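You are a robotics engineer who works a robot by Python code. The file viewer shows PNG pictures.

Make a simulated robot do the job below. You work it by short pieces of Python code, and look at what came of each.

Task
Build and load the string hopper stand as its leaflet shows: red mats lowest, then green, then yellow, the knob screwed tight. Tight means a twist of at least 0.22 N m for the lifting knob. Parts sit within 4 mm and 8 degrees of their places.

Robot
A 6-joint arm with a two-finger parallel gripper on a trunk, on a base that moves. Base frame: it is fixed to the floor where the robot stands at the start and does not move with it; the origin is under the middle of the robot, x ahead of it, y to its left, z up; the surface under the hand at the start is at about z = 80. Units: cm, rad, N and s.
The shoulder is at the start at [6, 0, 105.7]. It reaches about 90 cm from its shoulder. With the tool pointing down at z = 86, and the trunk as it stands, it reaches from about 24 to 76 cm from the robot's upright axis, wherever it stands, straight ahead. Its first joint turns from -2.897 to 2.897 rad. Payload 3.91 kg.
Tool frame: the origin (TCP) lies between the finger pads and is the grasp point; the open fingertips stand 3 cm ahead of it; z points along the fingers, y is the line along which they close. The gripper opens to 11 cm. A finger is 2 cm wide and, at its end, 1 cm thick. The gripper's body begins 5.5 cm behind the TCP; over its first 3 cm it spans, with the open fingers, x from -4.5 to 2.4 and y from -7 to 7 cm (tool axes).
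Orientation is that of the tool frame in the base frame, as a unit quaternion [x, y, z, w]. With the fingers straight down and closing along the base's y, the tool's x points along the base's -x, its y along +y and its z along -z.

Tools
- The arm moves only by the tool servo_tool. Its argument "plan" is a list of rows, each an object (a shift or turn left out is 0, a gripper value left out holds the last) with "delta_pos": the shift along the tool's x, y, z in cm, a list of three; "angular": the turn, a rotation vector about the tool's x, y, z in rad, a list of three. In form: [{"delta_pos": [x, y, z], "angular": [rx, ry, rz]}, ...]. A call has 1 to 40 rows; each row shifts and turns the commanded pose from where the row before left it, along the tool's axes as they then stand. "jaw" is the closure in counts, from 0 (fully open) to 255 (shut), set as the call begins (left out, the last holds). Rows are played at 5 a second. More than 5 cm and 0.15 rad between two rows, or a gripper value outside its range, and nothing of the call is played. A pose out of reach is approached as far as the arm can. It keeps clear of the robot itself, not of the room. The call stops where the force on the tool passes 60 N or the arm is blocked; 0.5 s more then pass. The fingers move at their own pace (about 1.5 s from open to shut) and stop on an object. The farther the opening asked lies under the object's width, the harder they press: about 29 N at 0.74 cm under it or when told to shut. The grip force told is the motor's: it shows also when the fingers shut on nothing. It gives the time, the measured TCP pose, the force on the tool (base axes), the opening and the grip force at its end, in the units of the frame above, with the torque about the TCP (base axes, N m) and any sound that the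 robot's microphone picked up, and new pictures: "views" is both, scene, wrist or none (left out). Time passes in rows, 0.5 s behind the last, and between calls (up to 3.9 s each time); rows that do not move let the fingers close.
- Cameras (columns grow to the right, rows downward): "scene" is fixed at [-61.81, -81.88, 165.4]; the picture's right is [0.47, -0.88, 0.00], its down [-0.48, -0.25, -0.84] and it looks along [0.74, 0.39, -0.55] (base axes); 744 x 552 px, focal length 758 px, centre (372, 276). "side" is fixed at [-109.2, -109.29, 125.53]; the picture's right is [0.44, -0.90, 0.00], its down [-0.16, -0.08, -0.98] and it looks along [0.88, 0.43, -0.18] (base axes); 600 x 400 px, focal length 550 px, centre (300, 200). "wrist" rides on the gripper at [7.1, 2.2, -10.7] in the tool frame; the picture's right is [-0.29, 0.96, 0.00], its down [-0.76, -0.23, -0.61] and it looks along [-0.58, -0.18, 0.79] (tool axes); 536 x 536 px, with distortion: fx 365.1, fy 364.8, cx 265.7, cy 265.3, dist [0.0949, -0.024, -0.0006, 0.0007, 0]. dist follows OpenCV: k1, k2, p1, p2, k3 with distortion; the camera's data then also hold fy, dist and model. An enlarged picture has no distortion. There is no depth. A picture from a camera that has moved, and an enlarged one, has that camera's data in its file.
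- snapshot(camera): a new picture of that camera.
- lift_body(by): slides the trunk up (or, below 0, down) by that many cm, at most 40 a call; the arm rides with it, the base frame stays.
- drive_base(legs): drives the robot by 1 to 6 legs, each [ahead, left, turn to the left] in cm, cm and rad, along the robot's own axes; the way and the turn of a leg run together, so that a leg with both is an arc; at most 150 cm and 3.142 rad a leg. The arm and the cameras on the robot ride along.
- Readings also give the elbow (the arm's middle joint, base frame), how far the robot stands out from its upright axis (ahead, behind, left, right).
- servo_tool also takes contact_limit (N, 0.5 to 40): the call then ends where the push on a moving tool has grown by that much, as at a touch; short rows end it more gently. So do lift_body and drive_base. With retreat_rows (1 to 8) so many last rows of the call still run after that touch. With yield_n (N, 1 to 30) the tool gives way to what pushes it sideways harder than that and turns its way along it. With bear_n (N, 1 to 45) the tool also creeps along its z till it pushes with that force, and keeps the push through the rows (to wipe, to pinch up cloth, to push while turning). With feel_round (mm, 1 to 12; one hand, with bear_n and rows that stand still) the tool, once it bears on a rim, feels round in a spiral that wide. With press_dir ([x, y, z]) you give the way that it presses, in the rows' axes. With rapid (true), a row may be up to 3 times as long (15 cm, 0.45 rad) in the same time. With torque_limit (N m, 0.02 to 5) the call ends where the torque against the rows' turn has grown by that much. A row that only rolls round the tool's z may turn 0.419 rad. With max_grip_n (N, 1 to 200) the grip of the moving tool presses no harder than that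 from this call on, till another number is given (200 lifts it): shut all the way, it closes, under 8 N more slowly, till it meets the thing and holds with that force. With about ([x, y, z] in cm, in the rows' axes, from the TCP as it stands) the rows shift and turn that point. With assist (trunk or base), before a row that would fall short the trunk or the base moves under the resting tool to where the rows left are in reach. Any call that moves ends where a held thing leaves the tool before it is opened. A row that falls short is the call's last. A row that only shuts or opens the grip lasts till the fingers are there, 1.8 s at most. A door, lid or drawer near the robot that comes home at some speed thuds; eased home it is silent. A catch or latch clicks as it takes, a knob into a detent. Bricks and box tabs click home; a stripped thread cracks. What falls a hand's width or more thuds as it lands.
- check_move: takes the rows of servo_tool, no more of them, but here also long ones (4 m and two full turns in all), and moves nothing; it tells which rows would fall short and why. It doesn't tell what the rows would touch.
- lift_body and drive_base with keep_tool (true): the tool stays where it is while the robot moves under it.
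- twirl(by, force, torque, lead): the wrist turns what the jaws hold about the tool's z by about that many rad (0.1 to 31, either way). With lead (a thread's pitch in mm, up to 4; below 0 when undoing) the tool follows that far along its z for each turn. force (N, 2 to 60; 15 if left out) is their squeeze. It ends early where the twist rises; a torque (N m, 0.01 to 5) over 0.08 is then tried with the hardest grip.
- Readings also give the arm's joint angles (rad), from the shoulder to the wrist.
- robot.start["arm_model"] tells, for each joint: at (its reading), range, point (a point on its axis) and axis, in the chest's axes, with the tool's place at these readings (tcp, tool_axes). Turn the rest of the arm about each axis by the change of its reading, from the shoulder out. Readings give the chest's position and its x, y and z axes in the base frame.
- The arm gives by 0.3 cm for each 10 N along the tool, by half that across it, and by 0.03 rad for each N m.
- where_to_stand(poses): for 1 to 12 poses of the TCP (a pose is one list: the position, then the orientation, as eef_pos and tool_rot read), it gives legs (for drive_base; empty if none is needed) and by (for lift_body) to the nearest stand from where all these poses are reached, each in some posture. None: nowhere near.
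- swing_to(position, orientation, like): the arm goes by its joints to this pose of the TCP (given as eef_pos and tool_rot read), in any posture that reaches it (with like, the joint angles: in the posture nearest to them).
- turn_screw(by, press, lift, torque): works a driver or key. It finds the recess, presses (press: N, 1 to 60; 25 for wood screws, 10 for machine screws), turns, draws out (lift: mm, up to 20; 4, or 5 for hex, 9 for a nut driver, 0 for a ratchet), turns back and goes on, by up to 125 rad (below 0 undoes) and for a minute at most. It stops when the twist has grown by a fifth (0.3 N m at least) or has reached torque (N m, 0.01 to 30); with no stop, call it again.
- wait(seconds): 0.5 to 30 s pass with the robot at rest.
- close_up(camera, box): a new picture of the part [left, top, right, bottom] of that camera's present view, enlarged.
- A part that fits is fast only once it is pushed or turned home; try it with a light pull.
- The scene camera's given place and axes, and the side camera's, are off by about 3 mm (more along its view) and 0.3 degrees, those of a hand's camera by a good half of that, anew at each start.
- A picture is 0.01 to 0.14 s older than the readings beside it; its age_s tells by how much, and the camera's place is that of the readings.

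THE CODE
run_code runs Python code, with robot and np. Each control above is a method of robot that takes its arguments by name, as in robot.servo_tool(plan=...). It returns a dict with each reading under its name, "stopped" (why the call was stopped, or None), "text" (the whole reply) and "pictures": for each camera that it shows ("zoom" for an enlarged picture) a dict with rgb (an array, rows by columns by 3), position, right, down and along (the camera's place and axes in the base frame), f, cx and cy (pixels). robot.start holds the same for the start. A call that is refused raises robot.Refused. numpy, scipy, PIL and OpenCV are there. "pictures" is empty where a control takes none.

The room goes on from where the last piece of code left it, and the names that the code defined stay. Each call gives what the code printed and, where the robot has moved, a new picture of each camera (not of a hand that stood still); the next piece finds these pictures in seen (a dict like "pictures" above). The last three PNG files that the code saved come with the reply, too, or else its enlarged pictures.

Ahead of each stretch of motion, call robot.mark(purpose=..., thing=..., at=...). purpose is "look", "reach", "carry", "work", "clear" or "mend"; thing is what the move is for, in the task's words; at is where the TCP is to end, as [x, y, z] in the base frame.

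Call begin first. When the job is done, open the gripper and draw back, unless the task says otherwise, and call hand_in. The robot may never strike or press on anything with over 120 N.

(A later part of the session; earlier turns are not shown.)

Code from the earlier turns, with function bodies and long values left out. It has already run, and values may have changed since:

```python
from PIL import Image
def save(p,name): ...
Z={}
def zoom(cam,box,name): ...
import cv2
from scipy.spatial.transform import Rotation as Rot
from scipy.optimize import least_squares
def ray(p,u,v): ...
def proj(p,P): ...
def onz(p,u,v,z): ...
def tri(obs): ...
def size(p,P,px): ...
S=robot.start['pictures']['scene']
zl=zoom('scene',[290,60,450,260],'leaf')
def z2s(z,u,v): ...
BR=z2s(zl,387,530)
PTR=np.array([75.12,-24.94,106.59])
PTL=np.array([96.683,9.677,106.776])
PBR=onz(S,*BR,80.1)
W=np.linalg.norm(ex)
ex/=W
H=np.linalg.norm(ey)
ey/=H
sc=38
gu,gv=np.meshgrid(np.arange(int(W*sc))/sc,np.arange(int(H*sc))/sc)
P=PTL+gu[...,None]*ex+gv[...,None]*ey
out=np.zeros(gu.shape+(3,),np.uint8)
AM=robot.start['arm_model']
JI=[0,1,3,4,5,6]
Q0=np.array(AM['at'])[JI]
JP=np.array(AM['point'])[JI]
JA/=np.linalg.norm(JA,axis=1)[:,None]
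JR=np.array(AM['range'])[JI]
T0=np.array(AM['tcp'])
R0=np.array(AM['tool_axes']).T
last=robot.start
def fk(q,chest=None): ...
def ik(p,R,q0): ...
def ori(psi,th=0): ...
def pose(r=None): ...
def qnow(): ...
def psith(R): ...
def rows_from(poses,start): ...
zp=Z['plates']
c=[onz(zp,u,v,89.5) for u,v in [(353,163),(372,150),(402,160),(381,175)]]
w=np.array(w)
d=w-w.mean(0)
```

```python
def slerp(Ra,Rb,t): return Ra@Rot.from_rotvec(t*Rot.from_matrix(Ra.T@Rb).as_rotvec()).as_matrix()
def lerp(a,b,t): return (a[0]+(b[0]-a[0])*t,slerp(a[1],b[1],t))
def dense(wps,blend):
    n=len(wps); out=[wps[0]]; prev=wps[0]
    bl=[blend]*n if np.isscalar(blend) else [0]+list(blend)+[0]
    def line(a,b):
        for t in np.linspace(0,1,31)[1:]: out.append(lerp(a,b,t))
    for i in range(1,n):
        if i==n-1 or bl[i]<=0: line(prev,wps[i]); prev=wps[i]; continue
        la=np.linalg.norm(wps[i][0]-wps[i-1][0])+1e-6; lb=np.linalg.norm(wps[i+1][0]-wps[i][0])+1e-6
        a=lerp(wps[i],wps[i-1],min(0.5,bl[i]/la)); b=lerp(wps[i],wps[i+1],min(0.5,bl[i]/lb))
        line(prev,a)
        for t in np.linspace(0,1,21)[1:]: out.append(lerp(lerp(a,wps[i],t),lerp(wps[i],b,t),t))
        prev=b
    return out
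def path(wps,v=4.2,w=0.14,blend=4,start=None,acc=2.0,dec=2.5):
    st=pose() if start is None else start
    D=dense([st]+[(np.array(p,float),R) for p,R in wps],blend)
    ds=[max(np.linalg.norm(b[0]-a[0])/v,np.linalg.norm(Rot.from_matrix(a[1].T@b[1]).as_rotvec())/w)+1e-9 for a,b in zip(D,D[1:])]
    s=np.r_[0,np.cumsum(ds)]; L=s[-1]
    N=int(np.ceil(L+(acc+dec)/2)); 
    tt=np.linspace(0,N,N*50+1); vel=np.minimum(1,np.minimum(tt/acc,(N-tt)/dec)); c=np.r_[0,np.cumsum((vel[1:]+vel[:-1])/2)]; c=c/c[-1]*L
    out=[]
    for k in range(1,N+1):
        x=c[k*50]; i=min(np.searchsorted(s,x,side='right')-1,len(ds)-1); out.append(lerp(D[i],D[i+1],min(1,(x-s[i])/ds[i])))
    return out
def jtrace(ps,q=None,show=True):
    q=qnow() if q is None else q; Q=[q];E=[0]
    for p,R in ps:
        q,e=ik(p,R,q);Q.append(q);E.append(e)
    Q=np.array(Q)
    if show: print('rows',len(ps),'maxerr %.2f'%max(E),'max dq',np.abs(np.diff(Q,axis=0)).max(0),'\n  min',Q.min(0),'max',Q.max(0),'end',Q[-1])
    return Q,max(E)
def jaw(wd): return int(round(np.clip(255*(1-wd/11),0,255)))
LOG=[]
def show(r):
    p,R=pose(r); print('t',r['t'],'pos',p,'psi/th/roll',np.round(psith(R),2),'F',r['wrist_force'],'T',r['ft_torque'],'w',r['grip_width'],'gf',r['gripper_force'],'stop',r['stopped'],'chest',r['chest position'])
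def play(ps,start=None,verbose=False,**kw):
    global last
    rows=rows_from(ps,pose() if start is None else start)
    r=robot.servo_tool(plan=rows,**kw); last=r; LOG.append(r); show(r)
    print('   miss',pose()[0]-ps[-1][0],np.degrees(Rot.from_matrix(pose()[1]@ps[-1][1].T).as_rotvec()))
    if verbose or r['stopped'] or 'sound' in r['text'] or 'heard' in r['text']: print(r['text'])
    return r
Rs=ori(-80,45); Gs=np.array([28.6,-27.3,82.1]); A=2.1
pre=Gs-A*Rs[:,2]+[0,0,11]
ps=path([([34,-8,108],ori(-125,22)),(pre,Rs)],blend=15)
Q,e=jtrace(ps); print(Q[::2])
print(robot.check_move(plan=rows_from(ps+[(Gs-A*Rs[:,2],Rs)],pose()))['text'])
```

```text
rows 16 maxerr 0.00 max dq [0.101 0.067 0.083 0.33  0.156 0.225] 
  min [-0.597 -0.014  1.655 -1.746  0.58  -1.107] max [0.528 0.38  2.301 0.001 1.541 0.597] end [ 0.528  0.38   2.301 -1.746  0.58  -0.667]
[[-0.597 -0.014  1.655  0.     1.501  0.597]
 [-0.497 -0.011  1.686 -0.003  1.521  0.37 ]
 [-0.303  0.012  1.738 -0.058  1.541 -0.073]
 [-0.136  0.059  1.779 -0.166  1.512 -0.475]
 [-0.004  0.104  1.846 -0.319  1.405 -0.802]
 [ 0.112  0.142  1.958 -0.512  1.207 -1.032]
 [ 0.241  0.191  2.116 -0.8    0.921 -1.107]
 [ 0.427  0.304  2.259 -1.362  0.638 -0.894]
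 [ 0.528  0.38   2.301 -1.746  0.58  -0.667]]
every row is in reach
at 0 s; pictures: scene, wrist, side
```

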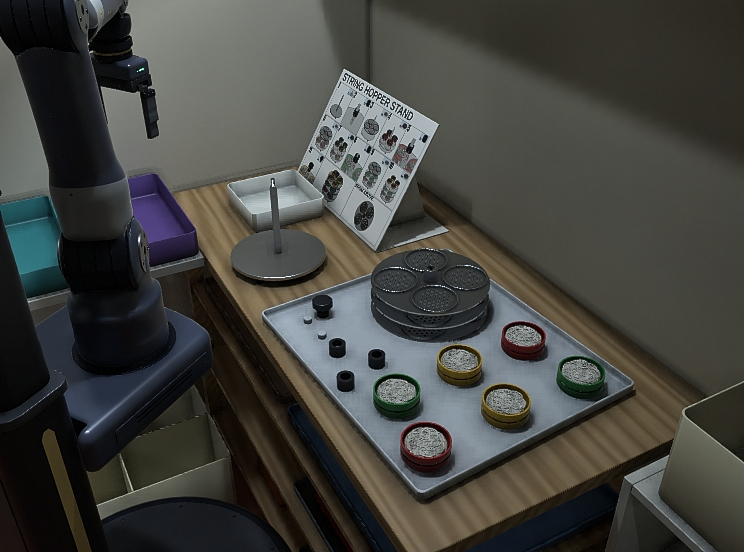

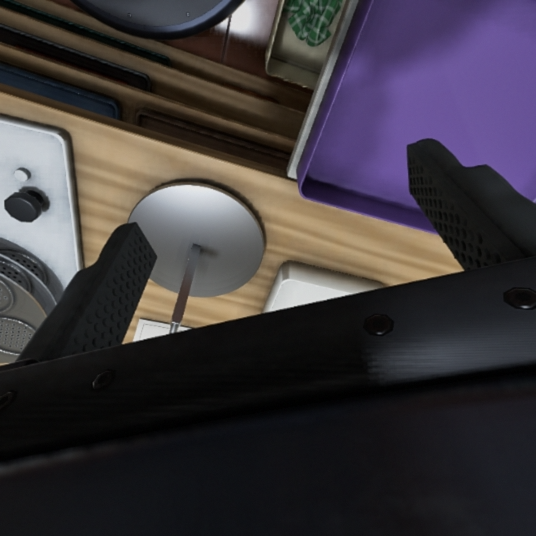

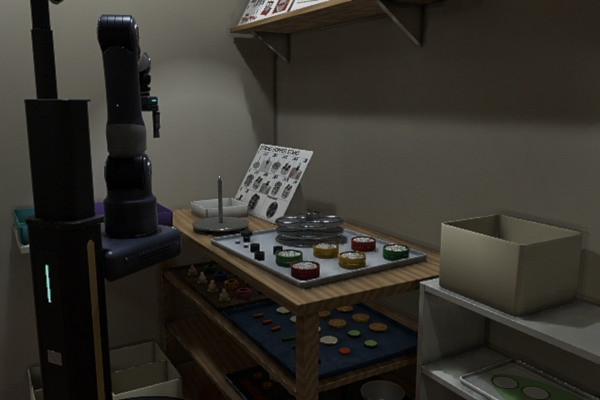

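```python
import time
V={}
def mosaic(cam='wrist',k=4,box=None):
    Wd,Hd,f0,cx0,cy0={'wrist':(536,536,365.1,265.7,265.3),'scene':(744,552,758.3,372,276),'side':(600,400,549.5,300,200)}[cam]
    if box is None: box=[0,0,536,400]
    tw,th=Wd/k,Hd/k
    nx=int(np.ceil((box[2]-box[0]-tw)/(tw*0.9)-1e-6))+1; ny=int(np.ceil((box[3]-box[1]-th)/(th*0.9)-1e-6))+1
    f=f0*k; cx=(cx0-box[0])*k; cy=(cy0-box[1])*k
    Wo,Ho=int((box[2]-box[0])*k),int((box[3]-box[1])*k)
    acc=np.zeros((Ho,Wo,3),np.float32); wt=np.zeros((Ho,Wo),np.float32)
    for y0 in np.linspace(box[1],max(box[1],box[3]-th),max(ny,1)):
        for x0 in np.linspace(box[0],max(box[0],box[2]-tw),max(nx,1)):
            z=robot.close_up(camera=cam,box=[float(x0),float(y0),float(min(Wd,x0+tw)),float(min(Hd,y0+th))])['pictures']['zoom']
            s=f/z['f']; M=np.array([[s,0,cx-s*(z['cx']-0.5)-0.5],[0,s,cy-s*(z['cy']-0.5)-0.5]])
            h,w_=z['rgb'].shape[:2]; yy,xx=np.mgrid[:h,:w_]; m=np.minimum(np.minimum(xx,w_-1-xx),np.minimum(yy,h-1-yy)).clip(0,40).astype(np.float32)
            m2=cv2.warpAffine(m,M,(Wo,Ho)); acc+=cv2.warpAffine(z['rgb'].astype(np.float32),M,(Wo,Ho))*m2[...,None]; wt+=m2
    im=(acc/np.maximum(wt,1e-3)[...,None]).clip(0,255).astype(np.uint8)
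    p,R=pose()
    return dict(rgb=im,f=f,cx=cx-0.5,cy=cy-0.5,position=np.array(z['position']),right=np.array(z['right']),down=np.array(z['down']),along=np.array(z['along']),tp=p,tR=R,cam=cam)
t0=time.time(); V['w0']=mosaic(); print(time.time()-t0)
V['s0']=mosaic('scene',5,[215,165,645,500]); print(time.time()-t0)
V['d0']=mosaic('side',6,[185,168,430,295]); print(time.time()-t0)
robot.mark(purpose='reach',thing='first sleeve',at=(Gs-A*Rs[:,2]).tolist())
r=play(ps,jaw=jaw(5.6),verbose=True)
```

```text
24.312486171722412
46.831334829330444
54.276132345199585
t 3.6 pos [ 28.26 -26.    94.53] psi/th/roll [-79.83  44.99   0.26] F [-0.3, 1.3, -0.1] T [-0.03, 0.03, 0.01] w 5.57 gf 0.1 stop None chest [0.07, 0.07, 105.69]
   miss [-0.082 -0.162 -0.055] [-0.031  0.258  0.17 ]
t: 3.6
eef_pos: [28.26, -26.0, 94.53]
tool_rot: [0.709, -0.592, 0.292, 0.247]
wrist_force: [-0.3, 1.3, -0.1]
ft_torque: [-0.03, 0.03, 0.01]
grip_width: 5.57
gripper_force: 0.1
joint angles: [0.541, 0.382, 0.0, 2.3, -1.759, 0.572, -0.668]
elbow: [15.43, -5.51, 140.46]
joints allow a turn about the tool's z of: [3.665, -2.269]
trunk travel left (down, up): [-49.7, 9.3]
robot x, y, heading: [0.29, -0.34, 0.004]
stands out: [33.4, 29.6, 29.6, 29.6]
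chest position: [0.07, 0.07, 105.69]
chest axes: [[1.0, 0.0, -0.0002], [0.0, 1.0, 0.0], [0.0002, 0.0, 1.0]]
at 4 s; pictures: scene, wrist, side, 073_zoom.png, 074_zoom.png, 075_zoom.png
```

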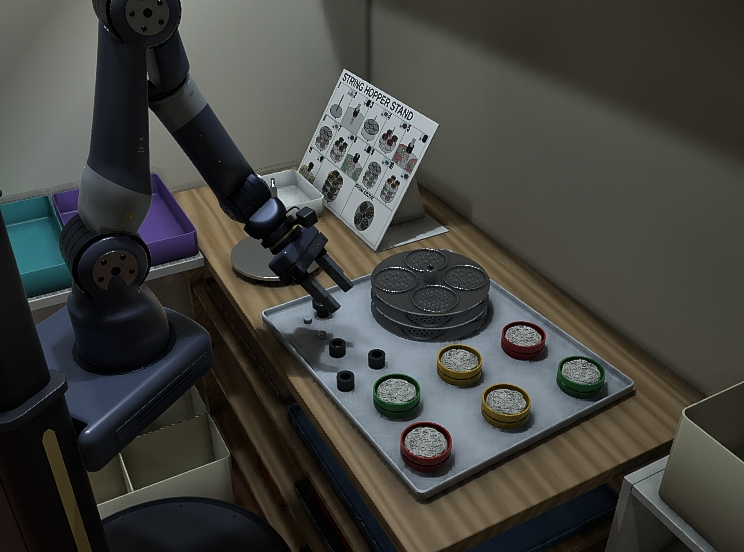

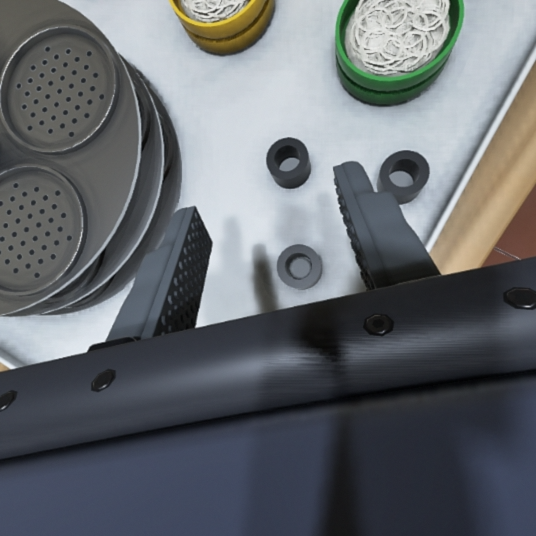

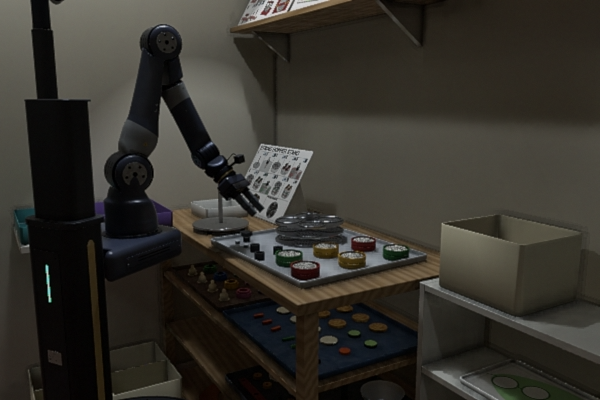

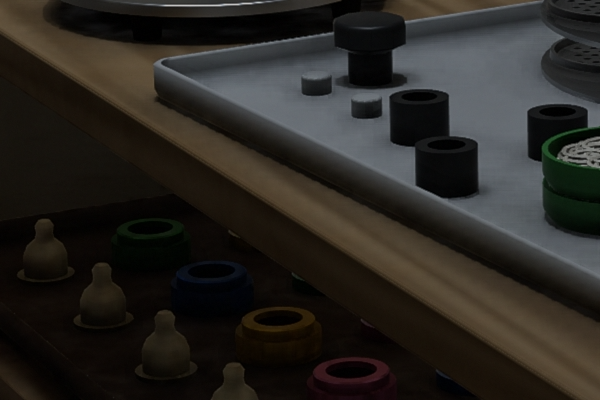

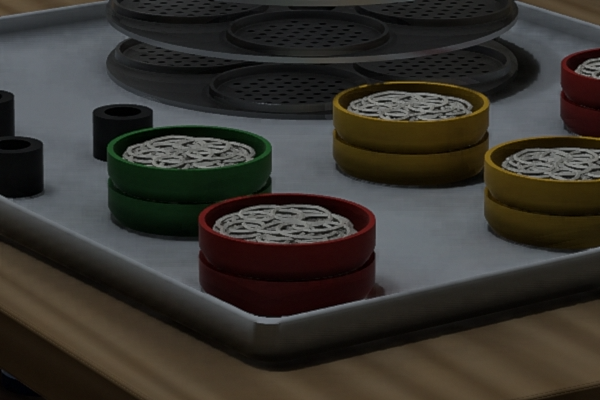

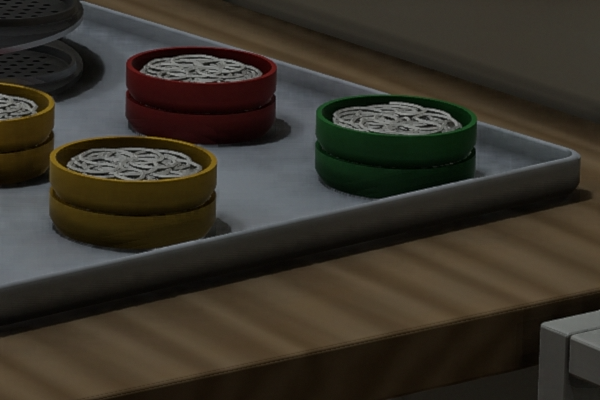

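```python
V['w1']=mosaic(k=3); Image.fromarray(V['w1']['rgb']).save('w1.png')
z=zoom('scene',[240,185,370,325],'hand')
z2=zoom('side',[190,135,290,220],'hand2')
def draw(z,pts,name,col=(255,0,0),gain=1.0):
    im=np.clip(z['rgb']*gain,0,255).astype(np.uint8).copy()
    for u,v in proj(z,pts): cv2.circle(im,(int(round(u)),int(round(v))),2,col,-1)
    Image.fromarray(im).save(name+'.png')
p,R=pose()
tp=np.array([[0,0,0],[7.1,2.2,-10.7],[1,2.8,3],[-1,2.8,3],[1,-2.8,3],[-1,-2.8,3],[2.4,7,-5.5],[2.4,-7,-5.5],[-4.5,7,-5.5],[-4.5,-7,-5.5]])@R.T+p
draw(z,tp,'hand',gain=1.8);draw(z2,tp,'hand2',gain=2.5)
```

```text
at 4 s; pictures: w1.png, hand.png, hand2.png
```

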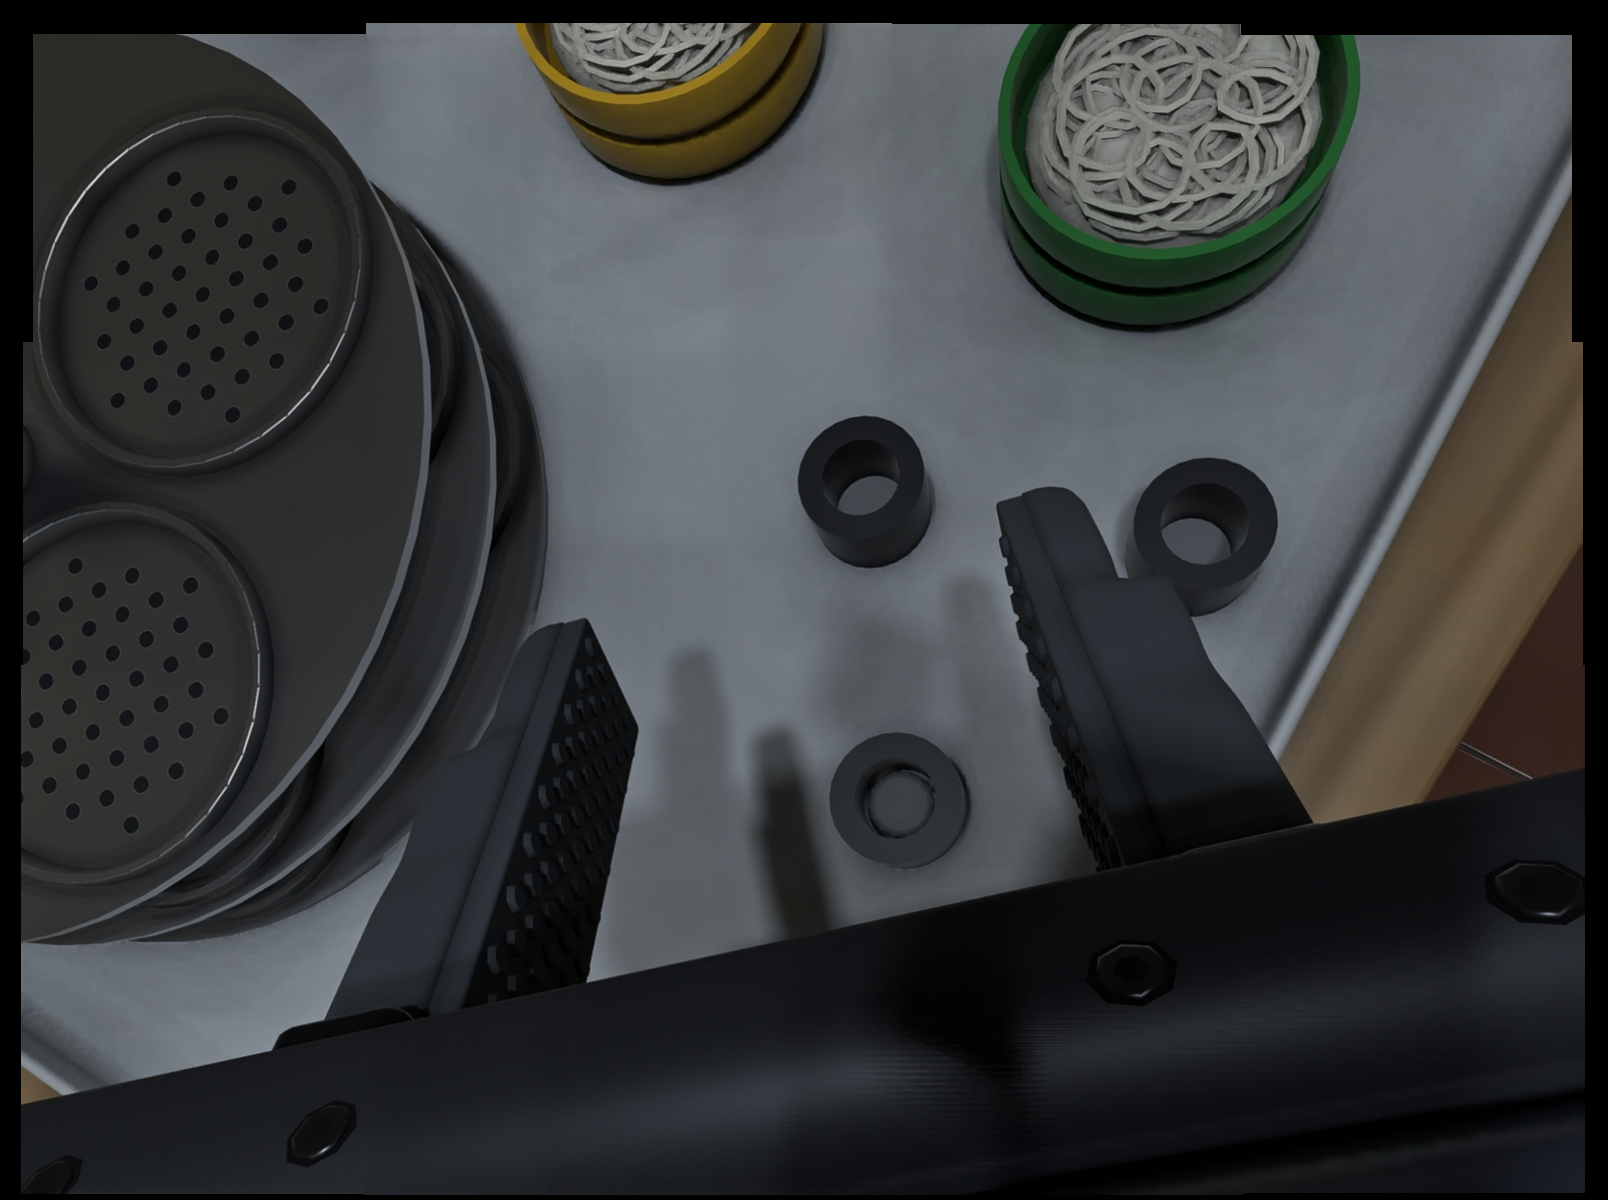

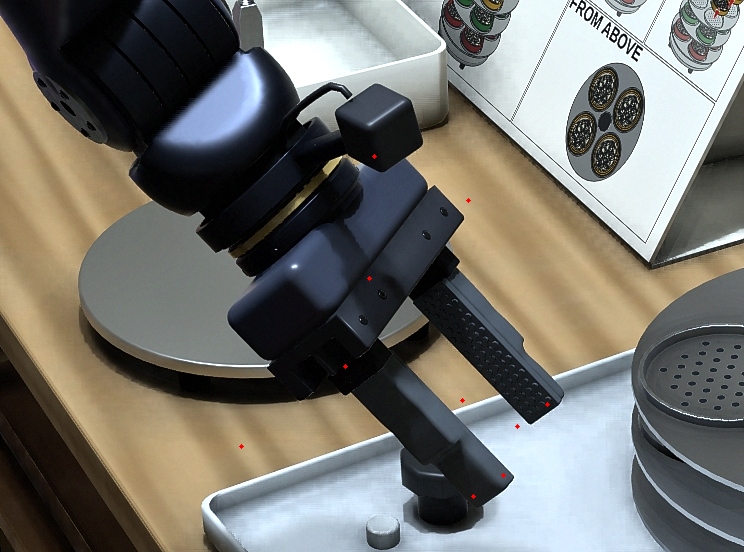

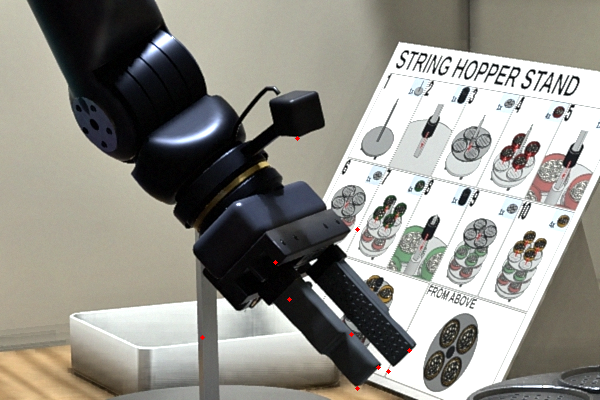

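```python
def bright(z,name,gain=1.8,gamma=0.8):
    Image.fromarray((np.clip((z['rgb']/255.*gain),0,1)**gamma*255).astype(np.uint8)).save(name+'.png')
z=zoom('wrist',[265,232,335,302],'b1'); bright(z,'b1')
z=zoom('scene',[295,300,395,375],'b2'); bright(z,'b2',2)
z=zoom('wrist',[255,128,325,198],'b3'); bright(z,'b3')
```

```text
at 4 s; pictures: b1.png, b2.png, b3.png
```

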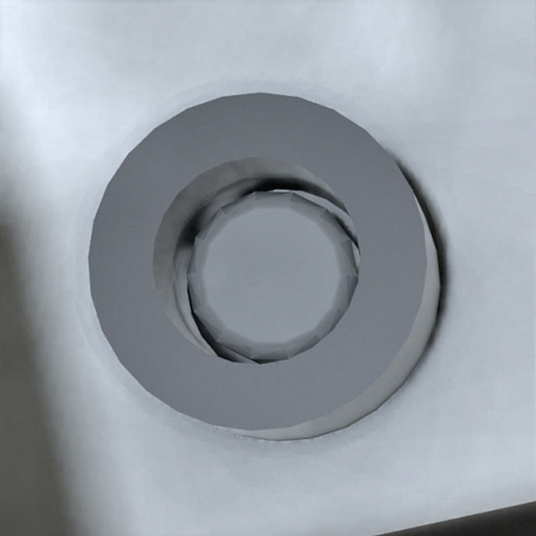

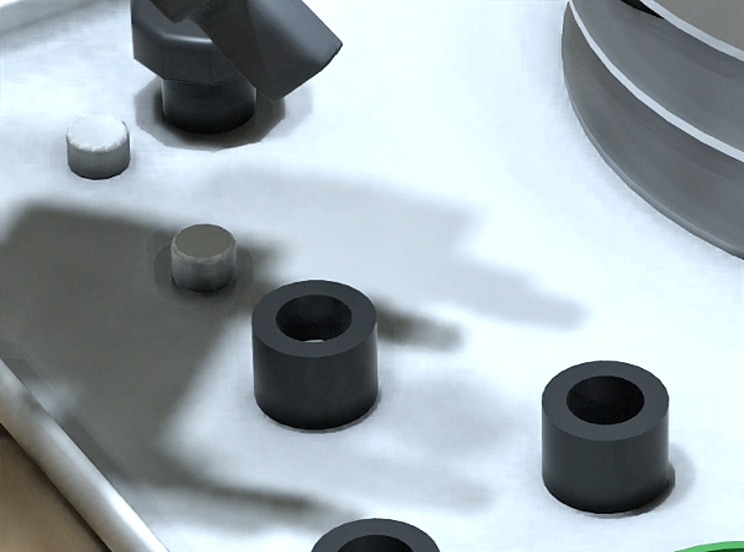

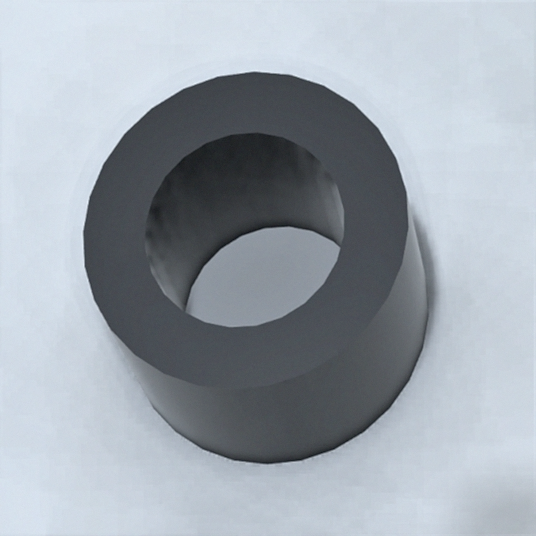

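```python
from scipy.ndimage import map_coordinates, gaussian_filter1d
def crop(vw,c,hw,name,gain=1.8,scale=1,pts=None):
    im=vw['rgb']; x0,y0=int(max(0,c[0]-hw[0])),int(max(0,c[1]-hw[1])); sub=im[y0:int(c[1]+hw[1]),x0:int(c[0]+hw[0])]
    sub=(np.clip(sub/255.*gain,0,1)**0.8*255).astype(np.uint8); sub=cv2.resize(sub,None,fx=scale,fy=scale,interpolation=cv2.INTER_CUBIC)
    if pts is not None:
        for u,v in pts: cv2.circle(sub,(int(round((u-x0+.5)*scale-.5)),int(round((v-y0+.5)*scale-.5))),1,(255,0,0),-1)
    if name: Image.fromarray(sub).save(name+'.png')
    return sub
def circ(c,r,a): return np.array(c)+r*np.stack([np.cos(a),np.sin(a),0*a],1)
def edges(vw,c,r,arc=(0,360),n=60,win=8,pol=0,chan=None):
    a=np.radians(np.linspace(arc[0],arc[1],n,endpoint=False)); uv=proj(vw,circ(c,r,a)); t=proj(vw,circ(c,r,a+1e-3))-uv
    nrm=np.stack([t[:,1],-t[:,0]],1); nrm/=np.linalg.norm(nrm,axis=1)[:,None]
    o=proj(vw,circ(c,r*1.01,a))-uv; nrm*=np.sign((nrm*o).sum(1))[:,None]; tg=np.stack([-nrm[:,1],nrm[:,0]],1)
    s=np.arange(-win-2,win+2.01,0.25); out=[]
    key='_g' if chan is None else '_c%s'%str(chan)
    if key not in vw: vw[key]=(vw['rgb'].astype(np.float32).mean(2) if chan is None else vw['rgb'].astype(np.float32)@np.array(chan,np.float32))
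    g=vw[key]; H,W=g.shape
    for i in range(len(a)):
        P=uv[i]+s[:,None,None]*nrm[i]+np.arange(-2,3)[None,:,None]*tg[i]
        if P[...,0].min()<1 or P[...,1].min()<1 or P[...,0].max()>W-2 or P[...,1].max()>H-2: continue
        pr=map_coordinates(g,[P[...,1],P[...,0]],order=1).mean(1)
        d=gaussian_filter1d(pr,3,order=1); d=np.abs(d) if pol==0 else pol*d; d[:8]=0;d[-8:]=0
        k=d.argmax()
        if d[k]<0.12 or k<=8 or k>=len(s)-9: continue
        out.append(uv[i]+s[k]*nrm[i])
    return np.array(out).reshape(-1,2)
def backz(vw,uv,z):
    d=vw['along']+((uv[:,:1]-vw['cx'])*vw['right']+(uv[:,1:]-vw['cy'])*vw['down'])/vw['f']
    return vw['position']+d*((z-vw['position'][2])/d[:,2:])
def cres(vw,uv,c,r):
    P=backz(vw,uv,c[2]); a=np.arctan2(P[:,1]-c[1],P[:,0]-c[0]); q=proj(vw,circ(c,r,a)); t=proj(vw,circ(c,r,a+1e-4))-q
    t/=np.linalg.norm(t,axis=1)[:,None]; d=uv-q; return d[:,0]*t[:,1]-d[:,1]*t[:,0]
def fitc(vw,c,r,free='xy',wins=(14,6,3),verbose=True,**kw):
    c=np.array(c,float); x=np.r_[c,r]; idx=['xyzr'.index(k) for k in free]
    for win in wins:
        uv=edges(vw,x[:3],x[3],win=win,**kw)
        if len(uv)<6: print('few edges'); return x,uv
        def f(y):
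            xx=x.copy();xx[idx]=y; return cres(vw,uv,xx[:3],xx[3])
        s=least_squares(f,x[idx],loss='cauchy',f_scale=max(0.7,win/6)); x[idx]=s.x
    good=np.abs(s.fun)<1.5
    if verbose: print('fit',x,'n',good.sum(),'/',len(uv),'rms %.2f'%np.sqrt(np.mean(s.fun[good]**2)))
    return x,uv[good]
w1=V['w1']; p,R=pose(); print('fk',fk(qnow())[0]-p,np.degrees(Rot.from_matrix(fk(qnow())[1]@R.T).as_rotvec()))
def tool_y(vw,u,v,y):
    o,d=ray(vw,u,v); o=vw['tR'].T@(o-vw['tp']); d=vw['tR'].T@d; return o+d*(y-o[1])/d[1]
def tool_z(vw,u,v,z):
    o,d=ray(vw,u,v); o=vw['tR'].T@(o-vw['tp']); d=vw['tR'].T@d; return o+d*(z-o[2])/d[2]
print(w1['tR'].T@(w1['position']-w1['tp']),V['w0']['tR'].T@(V['w0']['position']-V['w0']['tp']))
for u,v in [(585,619),(637,727),(997,501)]: print(tool_z(w1,u,v,3))
Image.fromarray((np.clip(V['w0']['rgb']/255.*2,0,1)**0.8*255).astype(np.uint8)).save('w0.png')
for u,v in [(897,798),(861,477),(1205,521)]:
    c=onz(w1,u,v,82.7); fitc(w1,c,1.55,'xyr'); fitc(w1,c,0.93,'xyr',wins=(6,3))
```

```text
fk [ 0.054 -0.079  0.083] [ 0.176 -0.139  0.015]
[  7.289   2.202 -10.812] [  7.28   2.28 -10.83]
[ 0.993 -2.868  3.   ]
[-0.937 -2.854  3.   ]
[1.036 3.039 3.   ]
fit [ 28.354 -26.586  82.7     1.588] n 35 / 48 rms 0.76
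fit [ 28.443 -26.64   82.7     0.918] n 41 / 49 rms 0.35
fit [ 28.943 -34.28   82.7     1.501] n 57 / 57 rms 0.14
fit [ 28.944 -34.28   82.7     0.921] n 57 / 58 rms 0.22
fit [ 21.365 -32.342  82.7     1.501] n 55 / 57 rms 0.15
fit [ 21.364 -32.341  82.7     0.921] n 58 / 60 rms 0.16
at 4 s; pictures: none, as the robot has not moved
```

```python
x,_=fitc(w1,[28.944,-34.28,80.3],1.5,'z',arc=(20,170),wins=(8,4))
x,_=fitc(w1,[28.944,-34.28,80.3],0.92,'z',arc=(230,310),wins=(8,4))
CMD=ps[-1]
Gs=np.array([28.44,-26.64,82.0])-0.09*Rs[:,1]
ps=path([(Gs-A*Rs[:,2]+[0,0,3.2],Rs)],start=CMD)
r=play(ps,start=CMD); CMD=ps[-1]
def wz(P,hw=45,name=None):
    w=robot.snapshot(camera='wrist')['pictures']['wrist'] if False else None
    p,R=pose(); c=dict(position=p+R@[7.28,2.24,-10.82],f=365.1,cx=265.7,cy=265.3,dist=[0.0949,-0.024,-0.0006,0.0007,0],**{k:R@V['w0']['tR'].T@V['w0'][k] for k in('right','down','along')})
    u,v=proj(c,P)[0]; u=np.clip(u,hw,536-hw); v=np.clip(v,hw,536-hw)
    z=dict(robot.close_up(camera='wrist',box=[float(u-hw),float(v-hw),float(u+hw),float(v+hw)])['pictures']['zoom']); z['cx']-=.5; z['cy']-=.5
    z['tp'],z['tR']=p,R; z['cam']='wrist'
    for k in('position','right','down','along'): z[k]=np.array(z[k],float)
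    if name: bright(z,name); V[name]=z
    return z
z=wz([28.44,-26.64,82.7],60,'a1')
fitc(z,[28.44,-26.64,82.7],1.5,'xyz',wins=(20,8,3)); fitc(z,[28.44,-26.64,82.7],0.92,'xyz',wins=(20,8,3))
z=wz([28.944,-34.28,82.7],60,'a2')
fitc(z,[28.944,-34.28,82.7],1.5,'xyz',wins=(20,8,3)); fitc(z,[28.944,-34.28,82.7],0.92,'xyz',wins=(20,8,3))
p,R=pose(); print('fk',fk(qnow())[0]-p,np.degrees(Rot.from_matrix(fk(qnow())[1]@R.T).as_rotvec()),R.T@(z['position']-p))
```

```text
fit [ 28.944 -34.28   80.494   1.5  ] n 60 / 60 rms 0.15
fit [ 28.944 -34.28   80.497   0.92 ] n 60 / 60 rms 0.03
t 5.0 pos [ 28.35 -25.27  86.66] psi/th/roll [-79.88  44.89   0.14] F [0.0, -0.8, -0.5] T [0.0, 0.0, 0.0] w 5.57 gf 0.1 stop None chest [0.09, 0.07, 105.7]
   miss [ 0.079 -0.108 -0.025] [0.084 0.161 0.123]
fit [ 28.446 -26.591  82.694   1.5  ] n 57 / 57 rms 0.34
fit [ 28.453 -26.6    82.657   0.92 ] n 53 / 56 rms 0.32
fit [ 28.952 -34.228  82.663   1.5  ] n 58 / 58 rms 0.29
fit [ 28.956 -34.245  82.64    0.92 ] n 56 / 59 rms 0.25
fk [-0.012 -0.012  0.073] [-0.031 -0.115  0.014] [  7.066   2.205 -10.809]
at 5 s; pictures: scene, wrist, side, a1.png, a2.png
```

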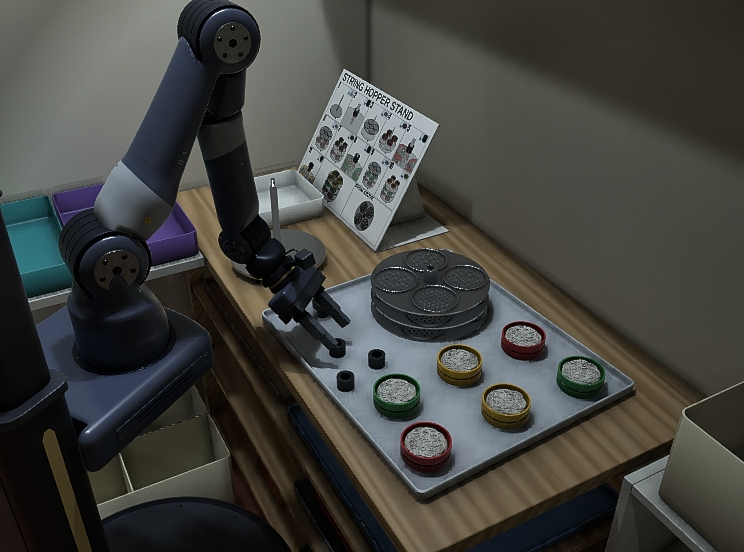

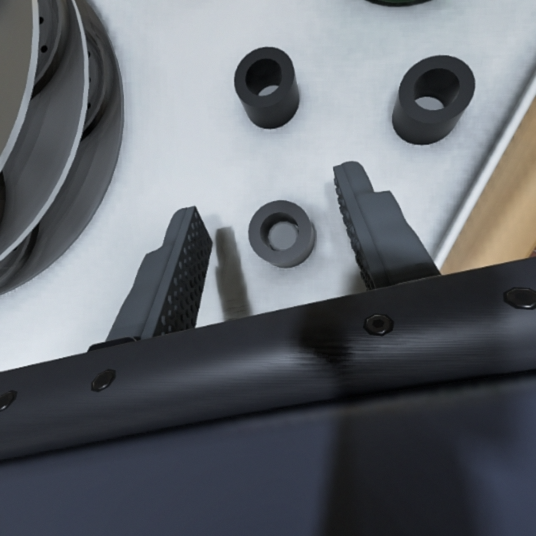

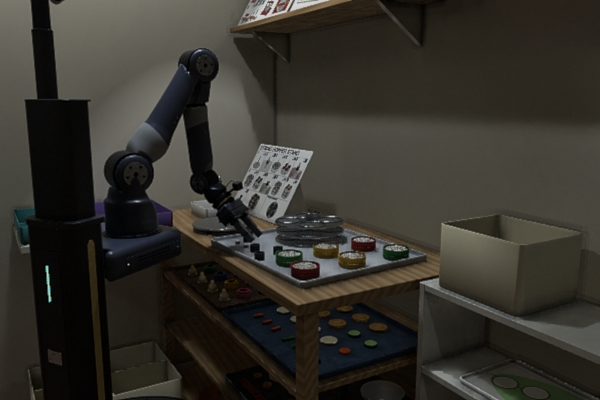

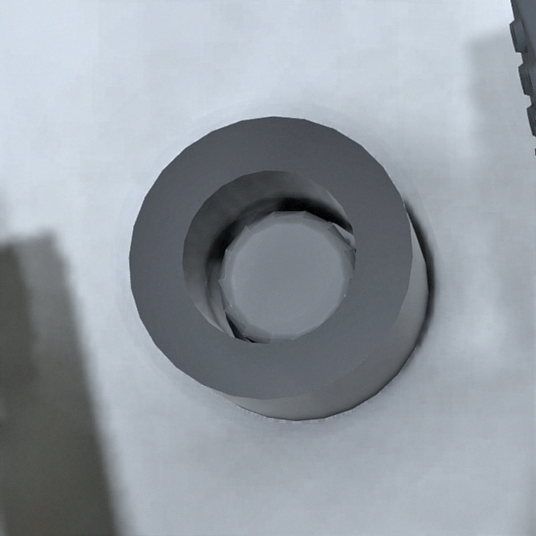

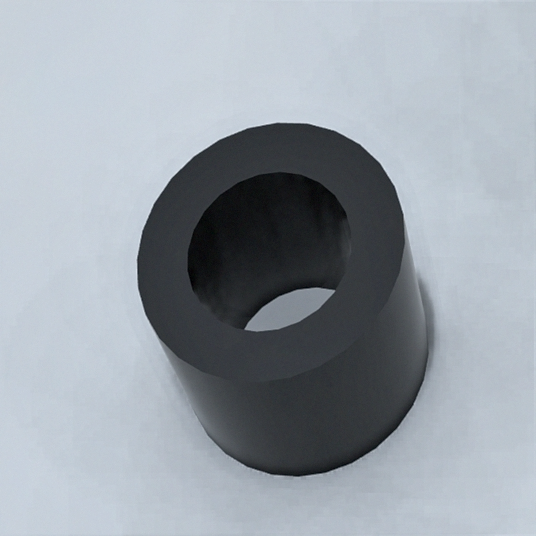

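```python
CAL=[]
def camT(w): return np.array(w['position'],float),np.stack([w['right'],w['down'],w['along']],1).astype(float)
def addcal(p,R,w):
    c,C=camT(w); CAL.append((R.T@(c-p),R.T@C))
for k in('w0','w1','a1'): addcal(V[k]['tp'],V[k]['tR'],V[k])
def TC():
    return np.mean([c[0] for c in CAL],0),Rot.from_matrix(np.array([c[1] for c in CAL])).mean().as_matrix()
def campose(w):
    c,C=camT(w); t,M=TC(); R=Rot.from_matrix(C@M.T).as_matrix(); return c-R@t,R
print(TC())
print(campose(V['a1'])[0]-CMD[0])
def play(ps,start=None,verbose=False,**kw):
    global last,CMD,WL
    st=CMD if start is None else start
    r=robot.servo_tool(plan=rows_from(ps,st),views='wrist',**kw); last=r; LOG.append(r); show(r)
    WL=r['pictures']['wrist']; addcal(*pose(),WL); p,R=campose(WL); CMD=ps[-1]
    print('   campose',p,np.round(psith(R),2),'miss',p-ps[-1][0],np.degrees(Rot.from_matrix(R@ps[-1][1].T).as_rotvec()))
    std=('t:','eef_pos','tool_rot','wrist_force','ft_torque','grip_width','gripper_force','joint angles','elbow','joints allow','trunk travel','robot x','stands out','chest')
    ex=[l for l in r['text'].split('\n') if not l.startswith(std)]
    if ex: print('   >>',' | '.join(ex))
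    if r['stopped'] or np.linalg.norm(p-ps[-1][0])>0.5: CMD=(p,R); print('   CMD reset')
    return r
Gs=np.array([28.45,-26.6,82.15])-0.09*Rs[:,1]
ps=path([(Gs-A*Rs[:,2],Rs)],start=CMD,v=2)
r=play(ps)
if not r['stopped'] and np.linalg.norm(r['wrist_force'])<4:
    r=play([CMD],jaw=255,max_grip_n=20)
z=wz([28.44,-26.64,82.7],70,'a3')
fitc(z,[28.44,-26.64,82.7],0.92,'xyz',wins=(20,8,3))
```

```text
(array([  7.212,   2.229, -10.817]), array([[-0.29 , -0.759, -0.583],
       [ 0.957, -0.229, -0.178],
       [ 0.001, -0.609,  0.793]]))
[ 0.09  -0.025 -0.13 ]
t 6.0 pos [ 28.28 -25.23  83.8 ] psi/th/roll [-79.88  44.89   0.14] F [0.3, -1.1, 0.4] T [0.02, 0.01, 0.0] w 5.57 gf 0.0 stop None chest [0.1, 0.06, 105.7]
   campose [ 28.351 -25.251  83.722] [-79.92  44.97   0.16] miss [ 0.07  -0.129  0.087] [-0.003  0.161  0.083]
t 7.5 pos [ 28.27 -25.26  83.79] psi/th/roll [-79.97  44.8    0.36] F [-0.2, -0.4, 0.0] T [0.0, 0.0, 0.01] w 2.84 gf 18.5 stop None chest [0.09, 0.07, 105.69]
   campose [ 28.327 -25.283  83.724] [-79.91  44.92   0.27] miss [ 0.046 -0.161  0.089] [0.029 0.28  0.087]
   >> mean force: [-0.05, 0.1, 0.06]
fit [ 28.449 -26.715  82.79    0.92 ] n 55 / 58 rms 0.36
at 7 s; pictures: scene, wrist, side, a3.png
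```

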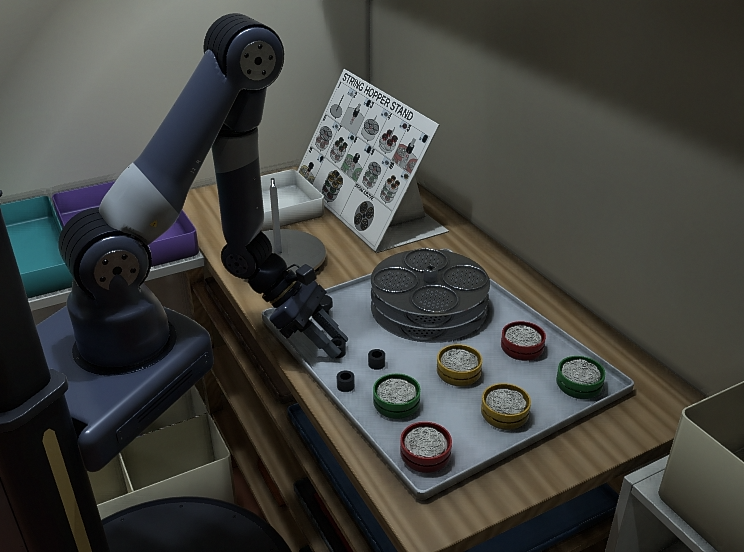

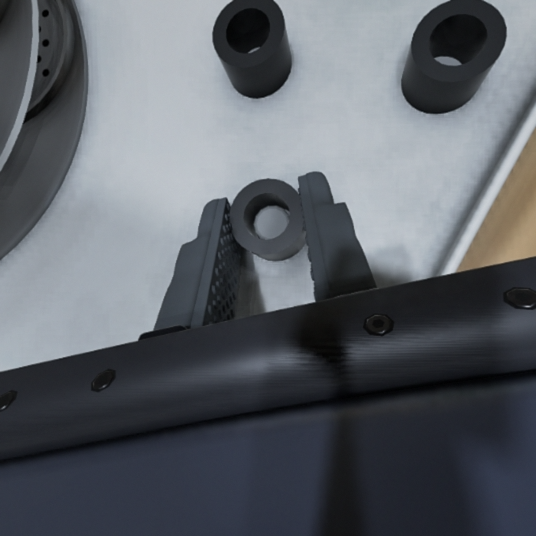

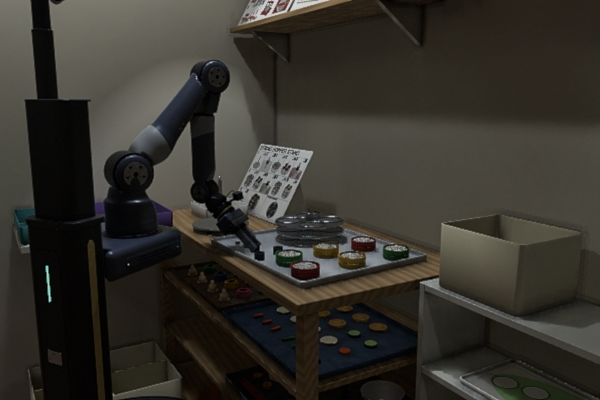

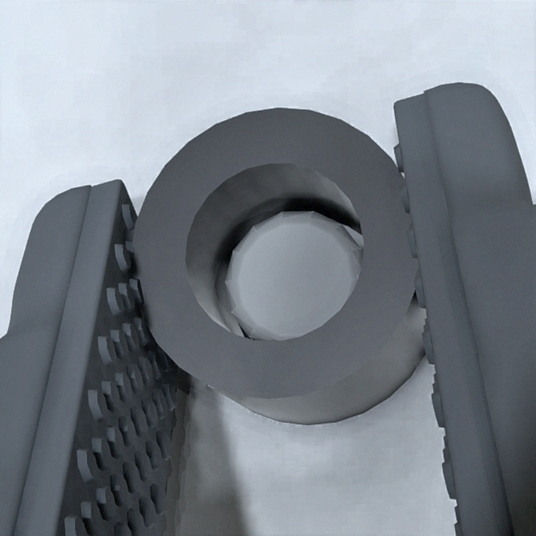

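```python
z=V['a3']
t,_=fitc(z,[28.45,-26.7,82.79],1.5,'xyz',wins=(8,3)); t2,_=fitc(z,[28.45,-26.7,82.79],0.92,'xyz',wins=(8,3))
b,_=fitc(z,[28.45,-26.7,t[2]-2.2],1.5,'xy',arc=(100,200),wins=(8,3))
z2=wz([28.944,-34.28,82.2],60); fitc(z2,[28.944,-34.28,82.7],1.5,'xyz',wins=(20,8,3)); fitc(z2,[28.944,-34.28,82.7],0.92,'xyz',wins=(20,8,3))
z2=wz([21.365,-32.34,82.2],60); fitc(z2,[21.365,-32.34,82.7],1.5,'xyz',wins=(20,8,3)); fitc(z2,[21.365,-32.34,82.7],0.92,'xyz',wins=(20,8,3))
print(z['position'],WL['position'],z['along'],WL['along'])
for i in range(3): print(robot.snapshot(camera='wrist')['pictures']['wrist']['position'])
# base disc in w0
w0=V['w0']
x,uv=fitc(w0,[50.3,0.3,82.1],10.0,'xyr',wins=(25,10,4),n=120)
crop(w0,proj(w0,[50.3,0.3,84])[0],(350,380),'c1',pts=uv)
```

```text
fit [ 28.445 -26.708  82.813   1.5  ] n 44 / 52 rms 0.41
fit [ 28.449 -26.714  82.793   0.92 ] n 55 / 58 rms 0.37
fit [ 28.386 -26.737  80.613   1.5  ] n 35 / 46 rms 0.87
fit [ 28.957 -34.334  82.795   1.5  ] n 49 / 49 rms 0.32
fit [ 28.962 -34.351  82.777   0.92 ] n 58 / 60 rms 0.25
fit [ 21.393 -32.389  82.799   1.5  ] n 55 / 55 rms 0.37
fit [ 21.386 -32.403  82.78    0.92 ] n 58 / 59 rms 0.38
[ 25.78 -23.17  96.44] [ 25.78 -23.17  96.44] [ 0.197 -0.116 -0.974] [ 0.197 -0.116 -0.974]
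[ 25.78 -23.17  96.44]
[ 25.78 -23.17  96.44]
[ 25.78 -23.17  96.44]
fit [50.26   0.284 82.1    9.99 ] n 80 / 101 rms 0.42
at 7 s; pictures: c1.png
```

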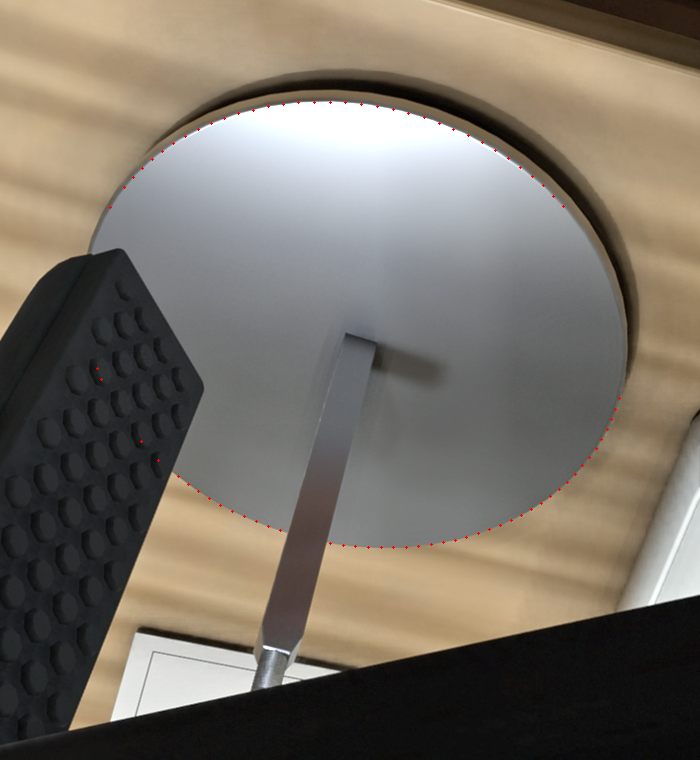

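```python
def incam(z,P): c,C=camT(z); return C.T@(np.array(P)-c)
def fromcam(z,X): c,C=camT(z); return c+C@X
SLcam=incam(V['a3'],[28.447,-26.711,82.80]); UPcam=camT(V['a3'])[1].T@[0,0,1]
def hd(psi): return np.array([np.cos(np.radians(psi)),np.sin(np.radians(psi)),0])
def atG(G,R,a=A): return (np.array(G,float)-a*R[:,2],R)
UP=np.array([0,0,1.])
POST=np.array([50.28,0.28,0]); Rp=ori(-60,45)
wps=[(CMD[0]+5*UP,Rs),atG([37,-17,104.5],ori(-70,45)),atG(POST+2*hd(-60)+103.6*UP,Rp)]
ps=path(wps,start=CMD,blend=[2.5,9],acc=3); jtrace(ps)
print(np.array([p+A*R[:,2] for p,R in ps]))
robot.mark(purpose='carry',thing='first sleeve',at=atG(POST+83.8*UP,Rp)[0].tolist())
r=play(ps)
V['w2']=mosaic(k=3); bright(V['w2'],'w2',1.5)
z=wz(POST+98*UP,45,'a4')
```

```text
rows 14 maxerr 0.00 max dq [0.1   0.146 0.085 0.259 0.082 0.263] 
  min [-0.322  0.139  1.705 -2.251  0.635 -1.278] max [ 0.511  0.853  2.321 -0.926  1.05  -0.01 ] end [-0.322  0.429  1.705 -0.926  1.05  -1.269]
[[ 28.539 -26.584  82.828]
 [ 28.541 -26.582  84.86 ]
 [ 29.09  -25.962  88.119]
 [ 30.643 -24.206  91.463]
 [ 32.249 -22.388  94.755]
 [ 33.87  -20.553  98.031]
 [ 35.813 -18.375 100.894]
 [ 38.193 -15.739 102.935]
 [ 40.865 -12.804 103.972]
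 [ 43.64   -9.778 104.082]
 [ 46.419  -6.752 103.907]
 [ 49.058  -3.875 103.74 ]
 [ 50.725  -2.058 103.635]
 [ 51.28   -1.452 103.6  ]]
t 11.3 pos [ 50.48  -0.38 105.29] psi/th/roll [-60.03  44.74  -0.07] F [0.0, 0.2, -0.4] T [0.01, 0.02, -0.01] w 2.84 gf 18.6 stop None chest [0.03, 0.1, 105.72]
   campose [ 50.465  -0.356 105.267] [-60.04  44.77  -0.11] miss [-0.073 -0.19   0.182] [ 0.249  0.021 -0.042]
at 11 s; pictures: scene, wrist, side, w2.png, a4.png
```

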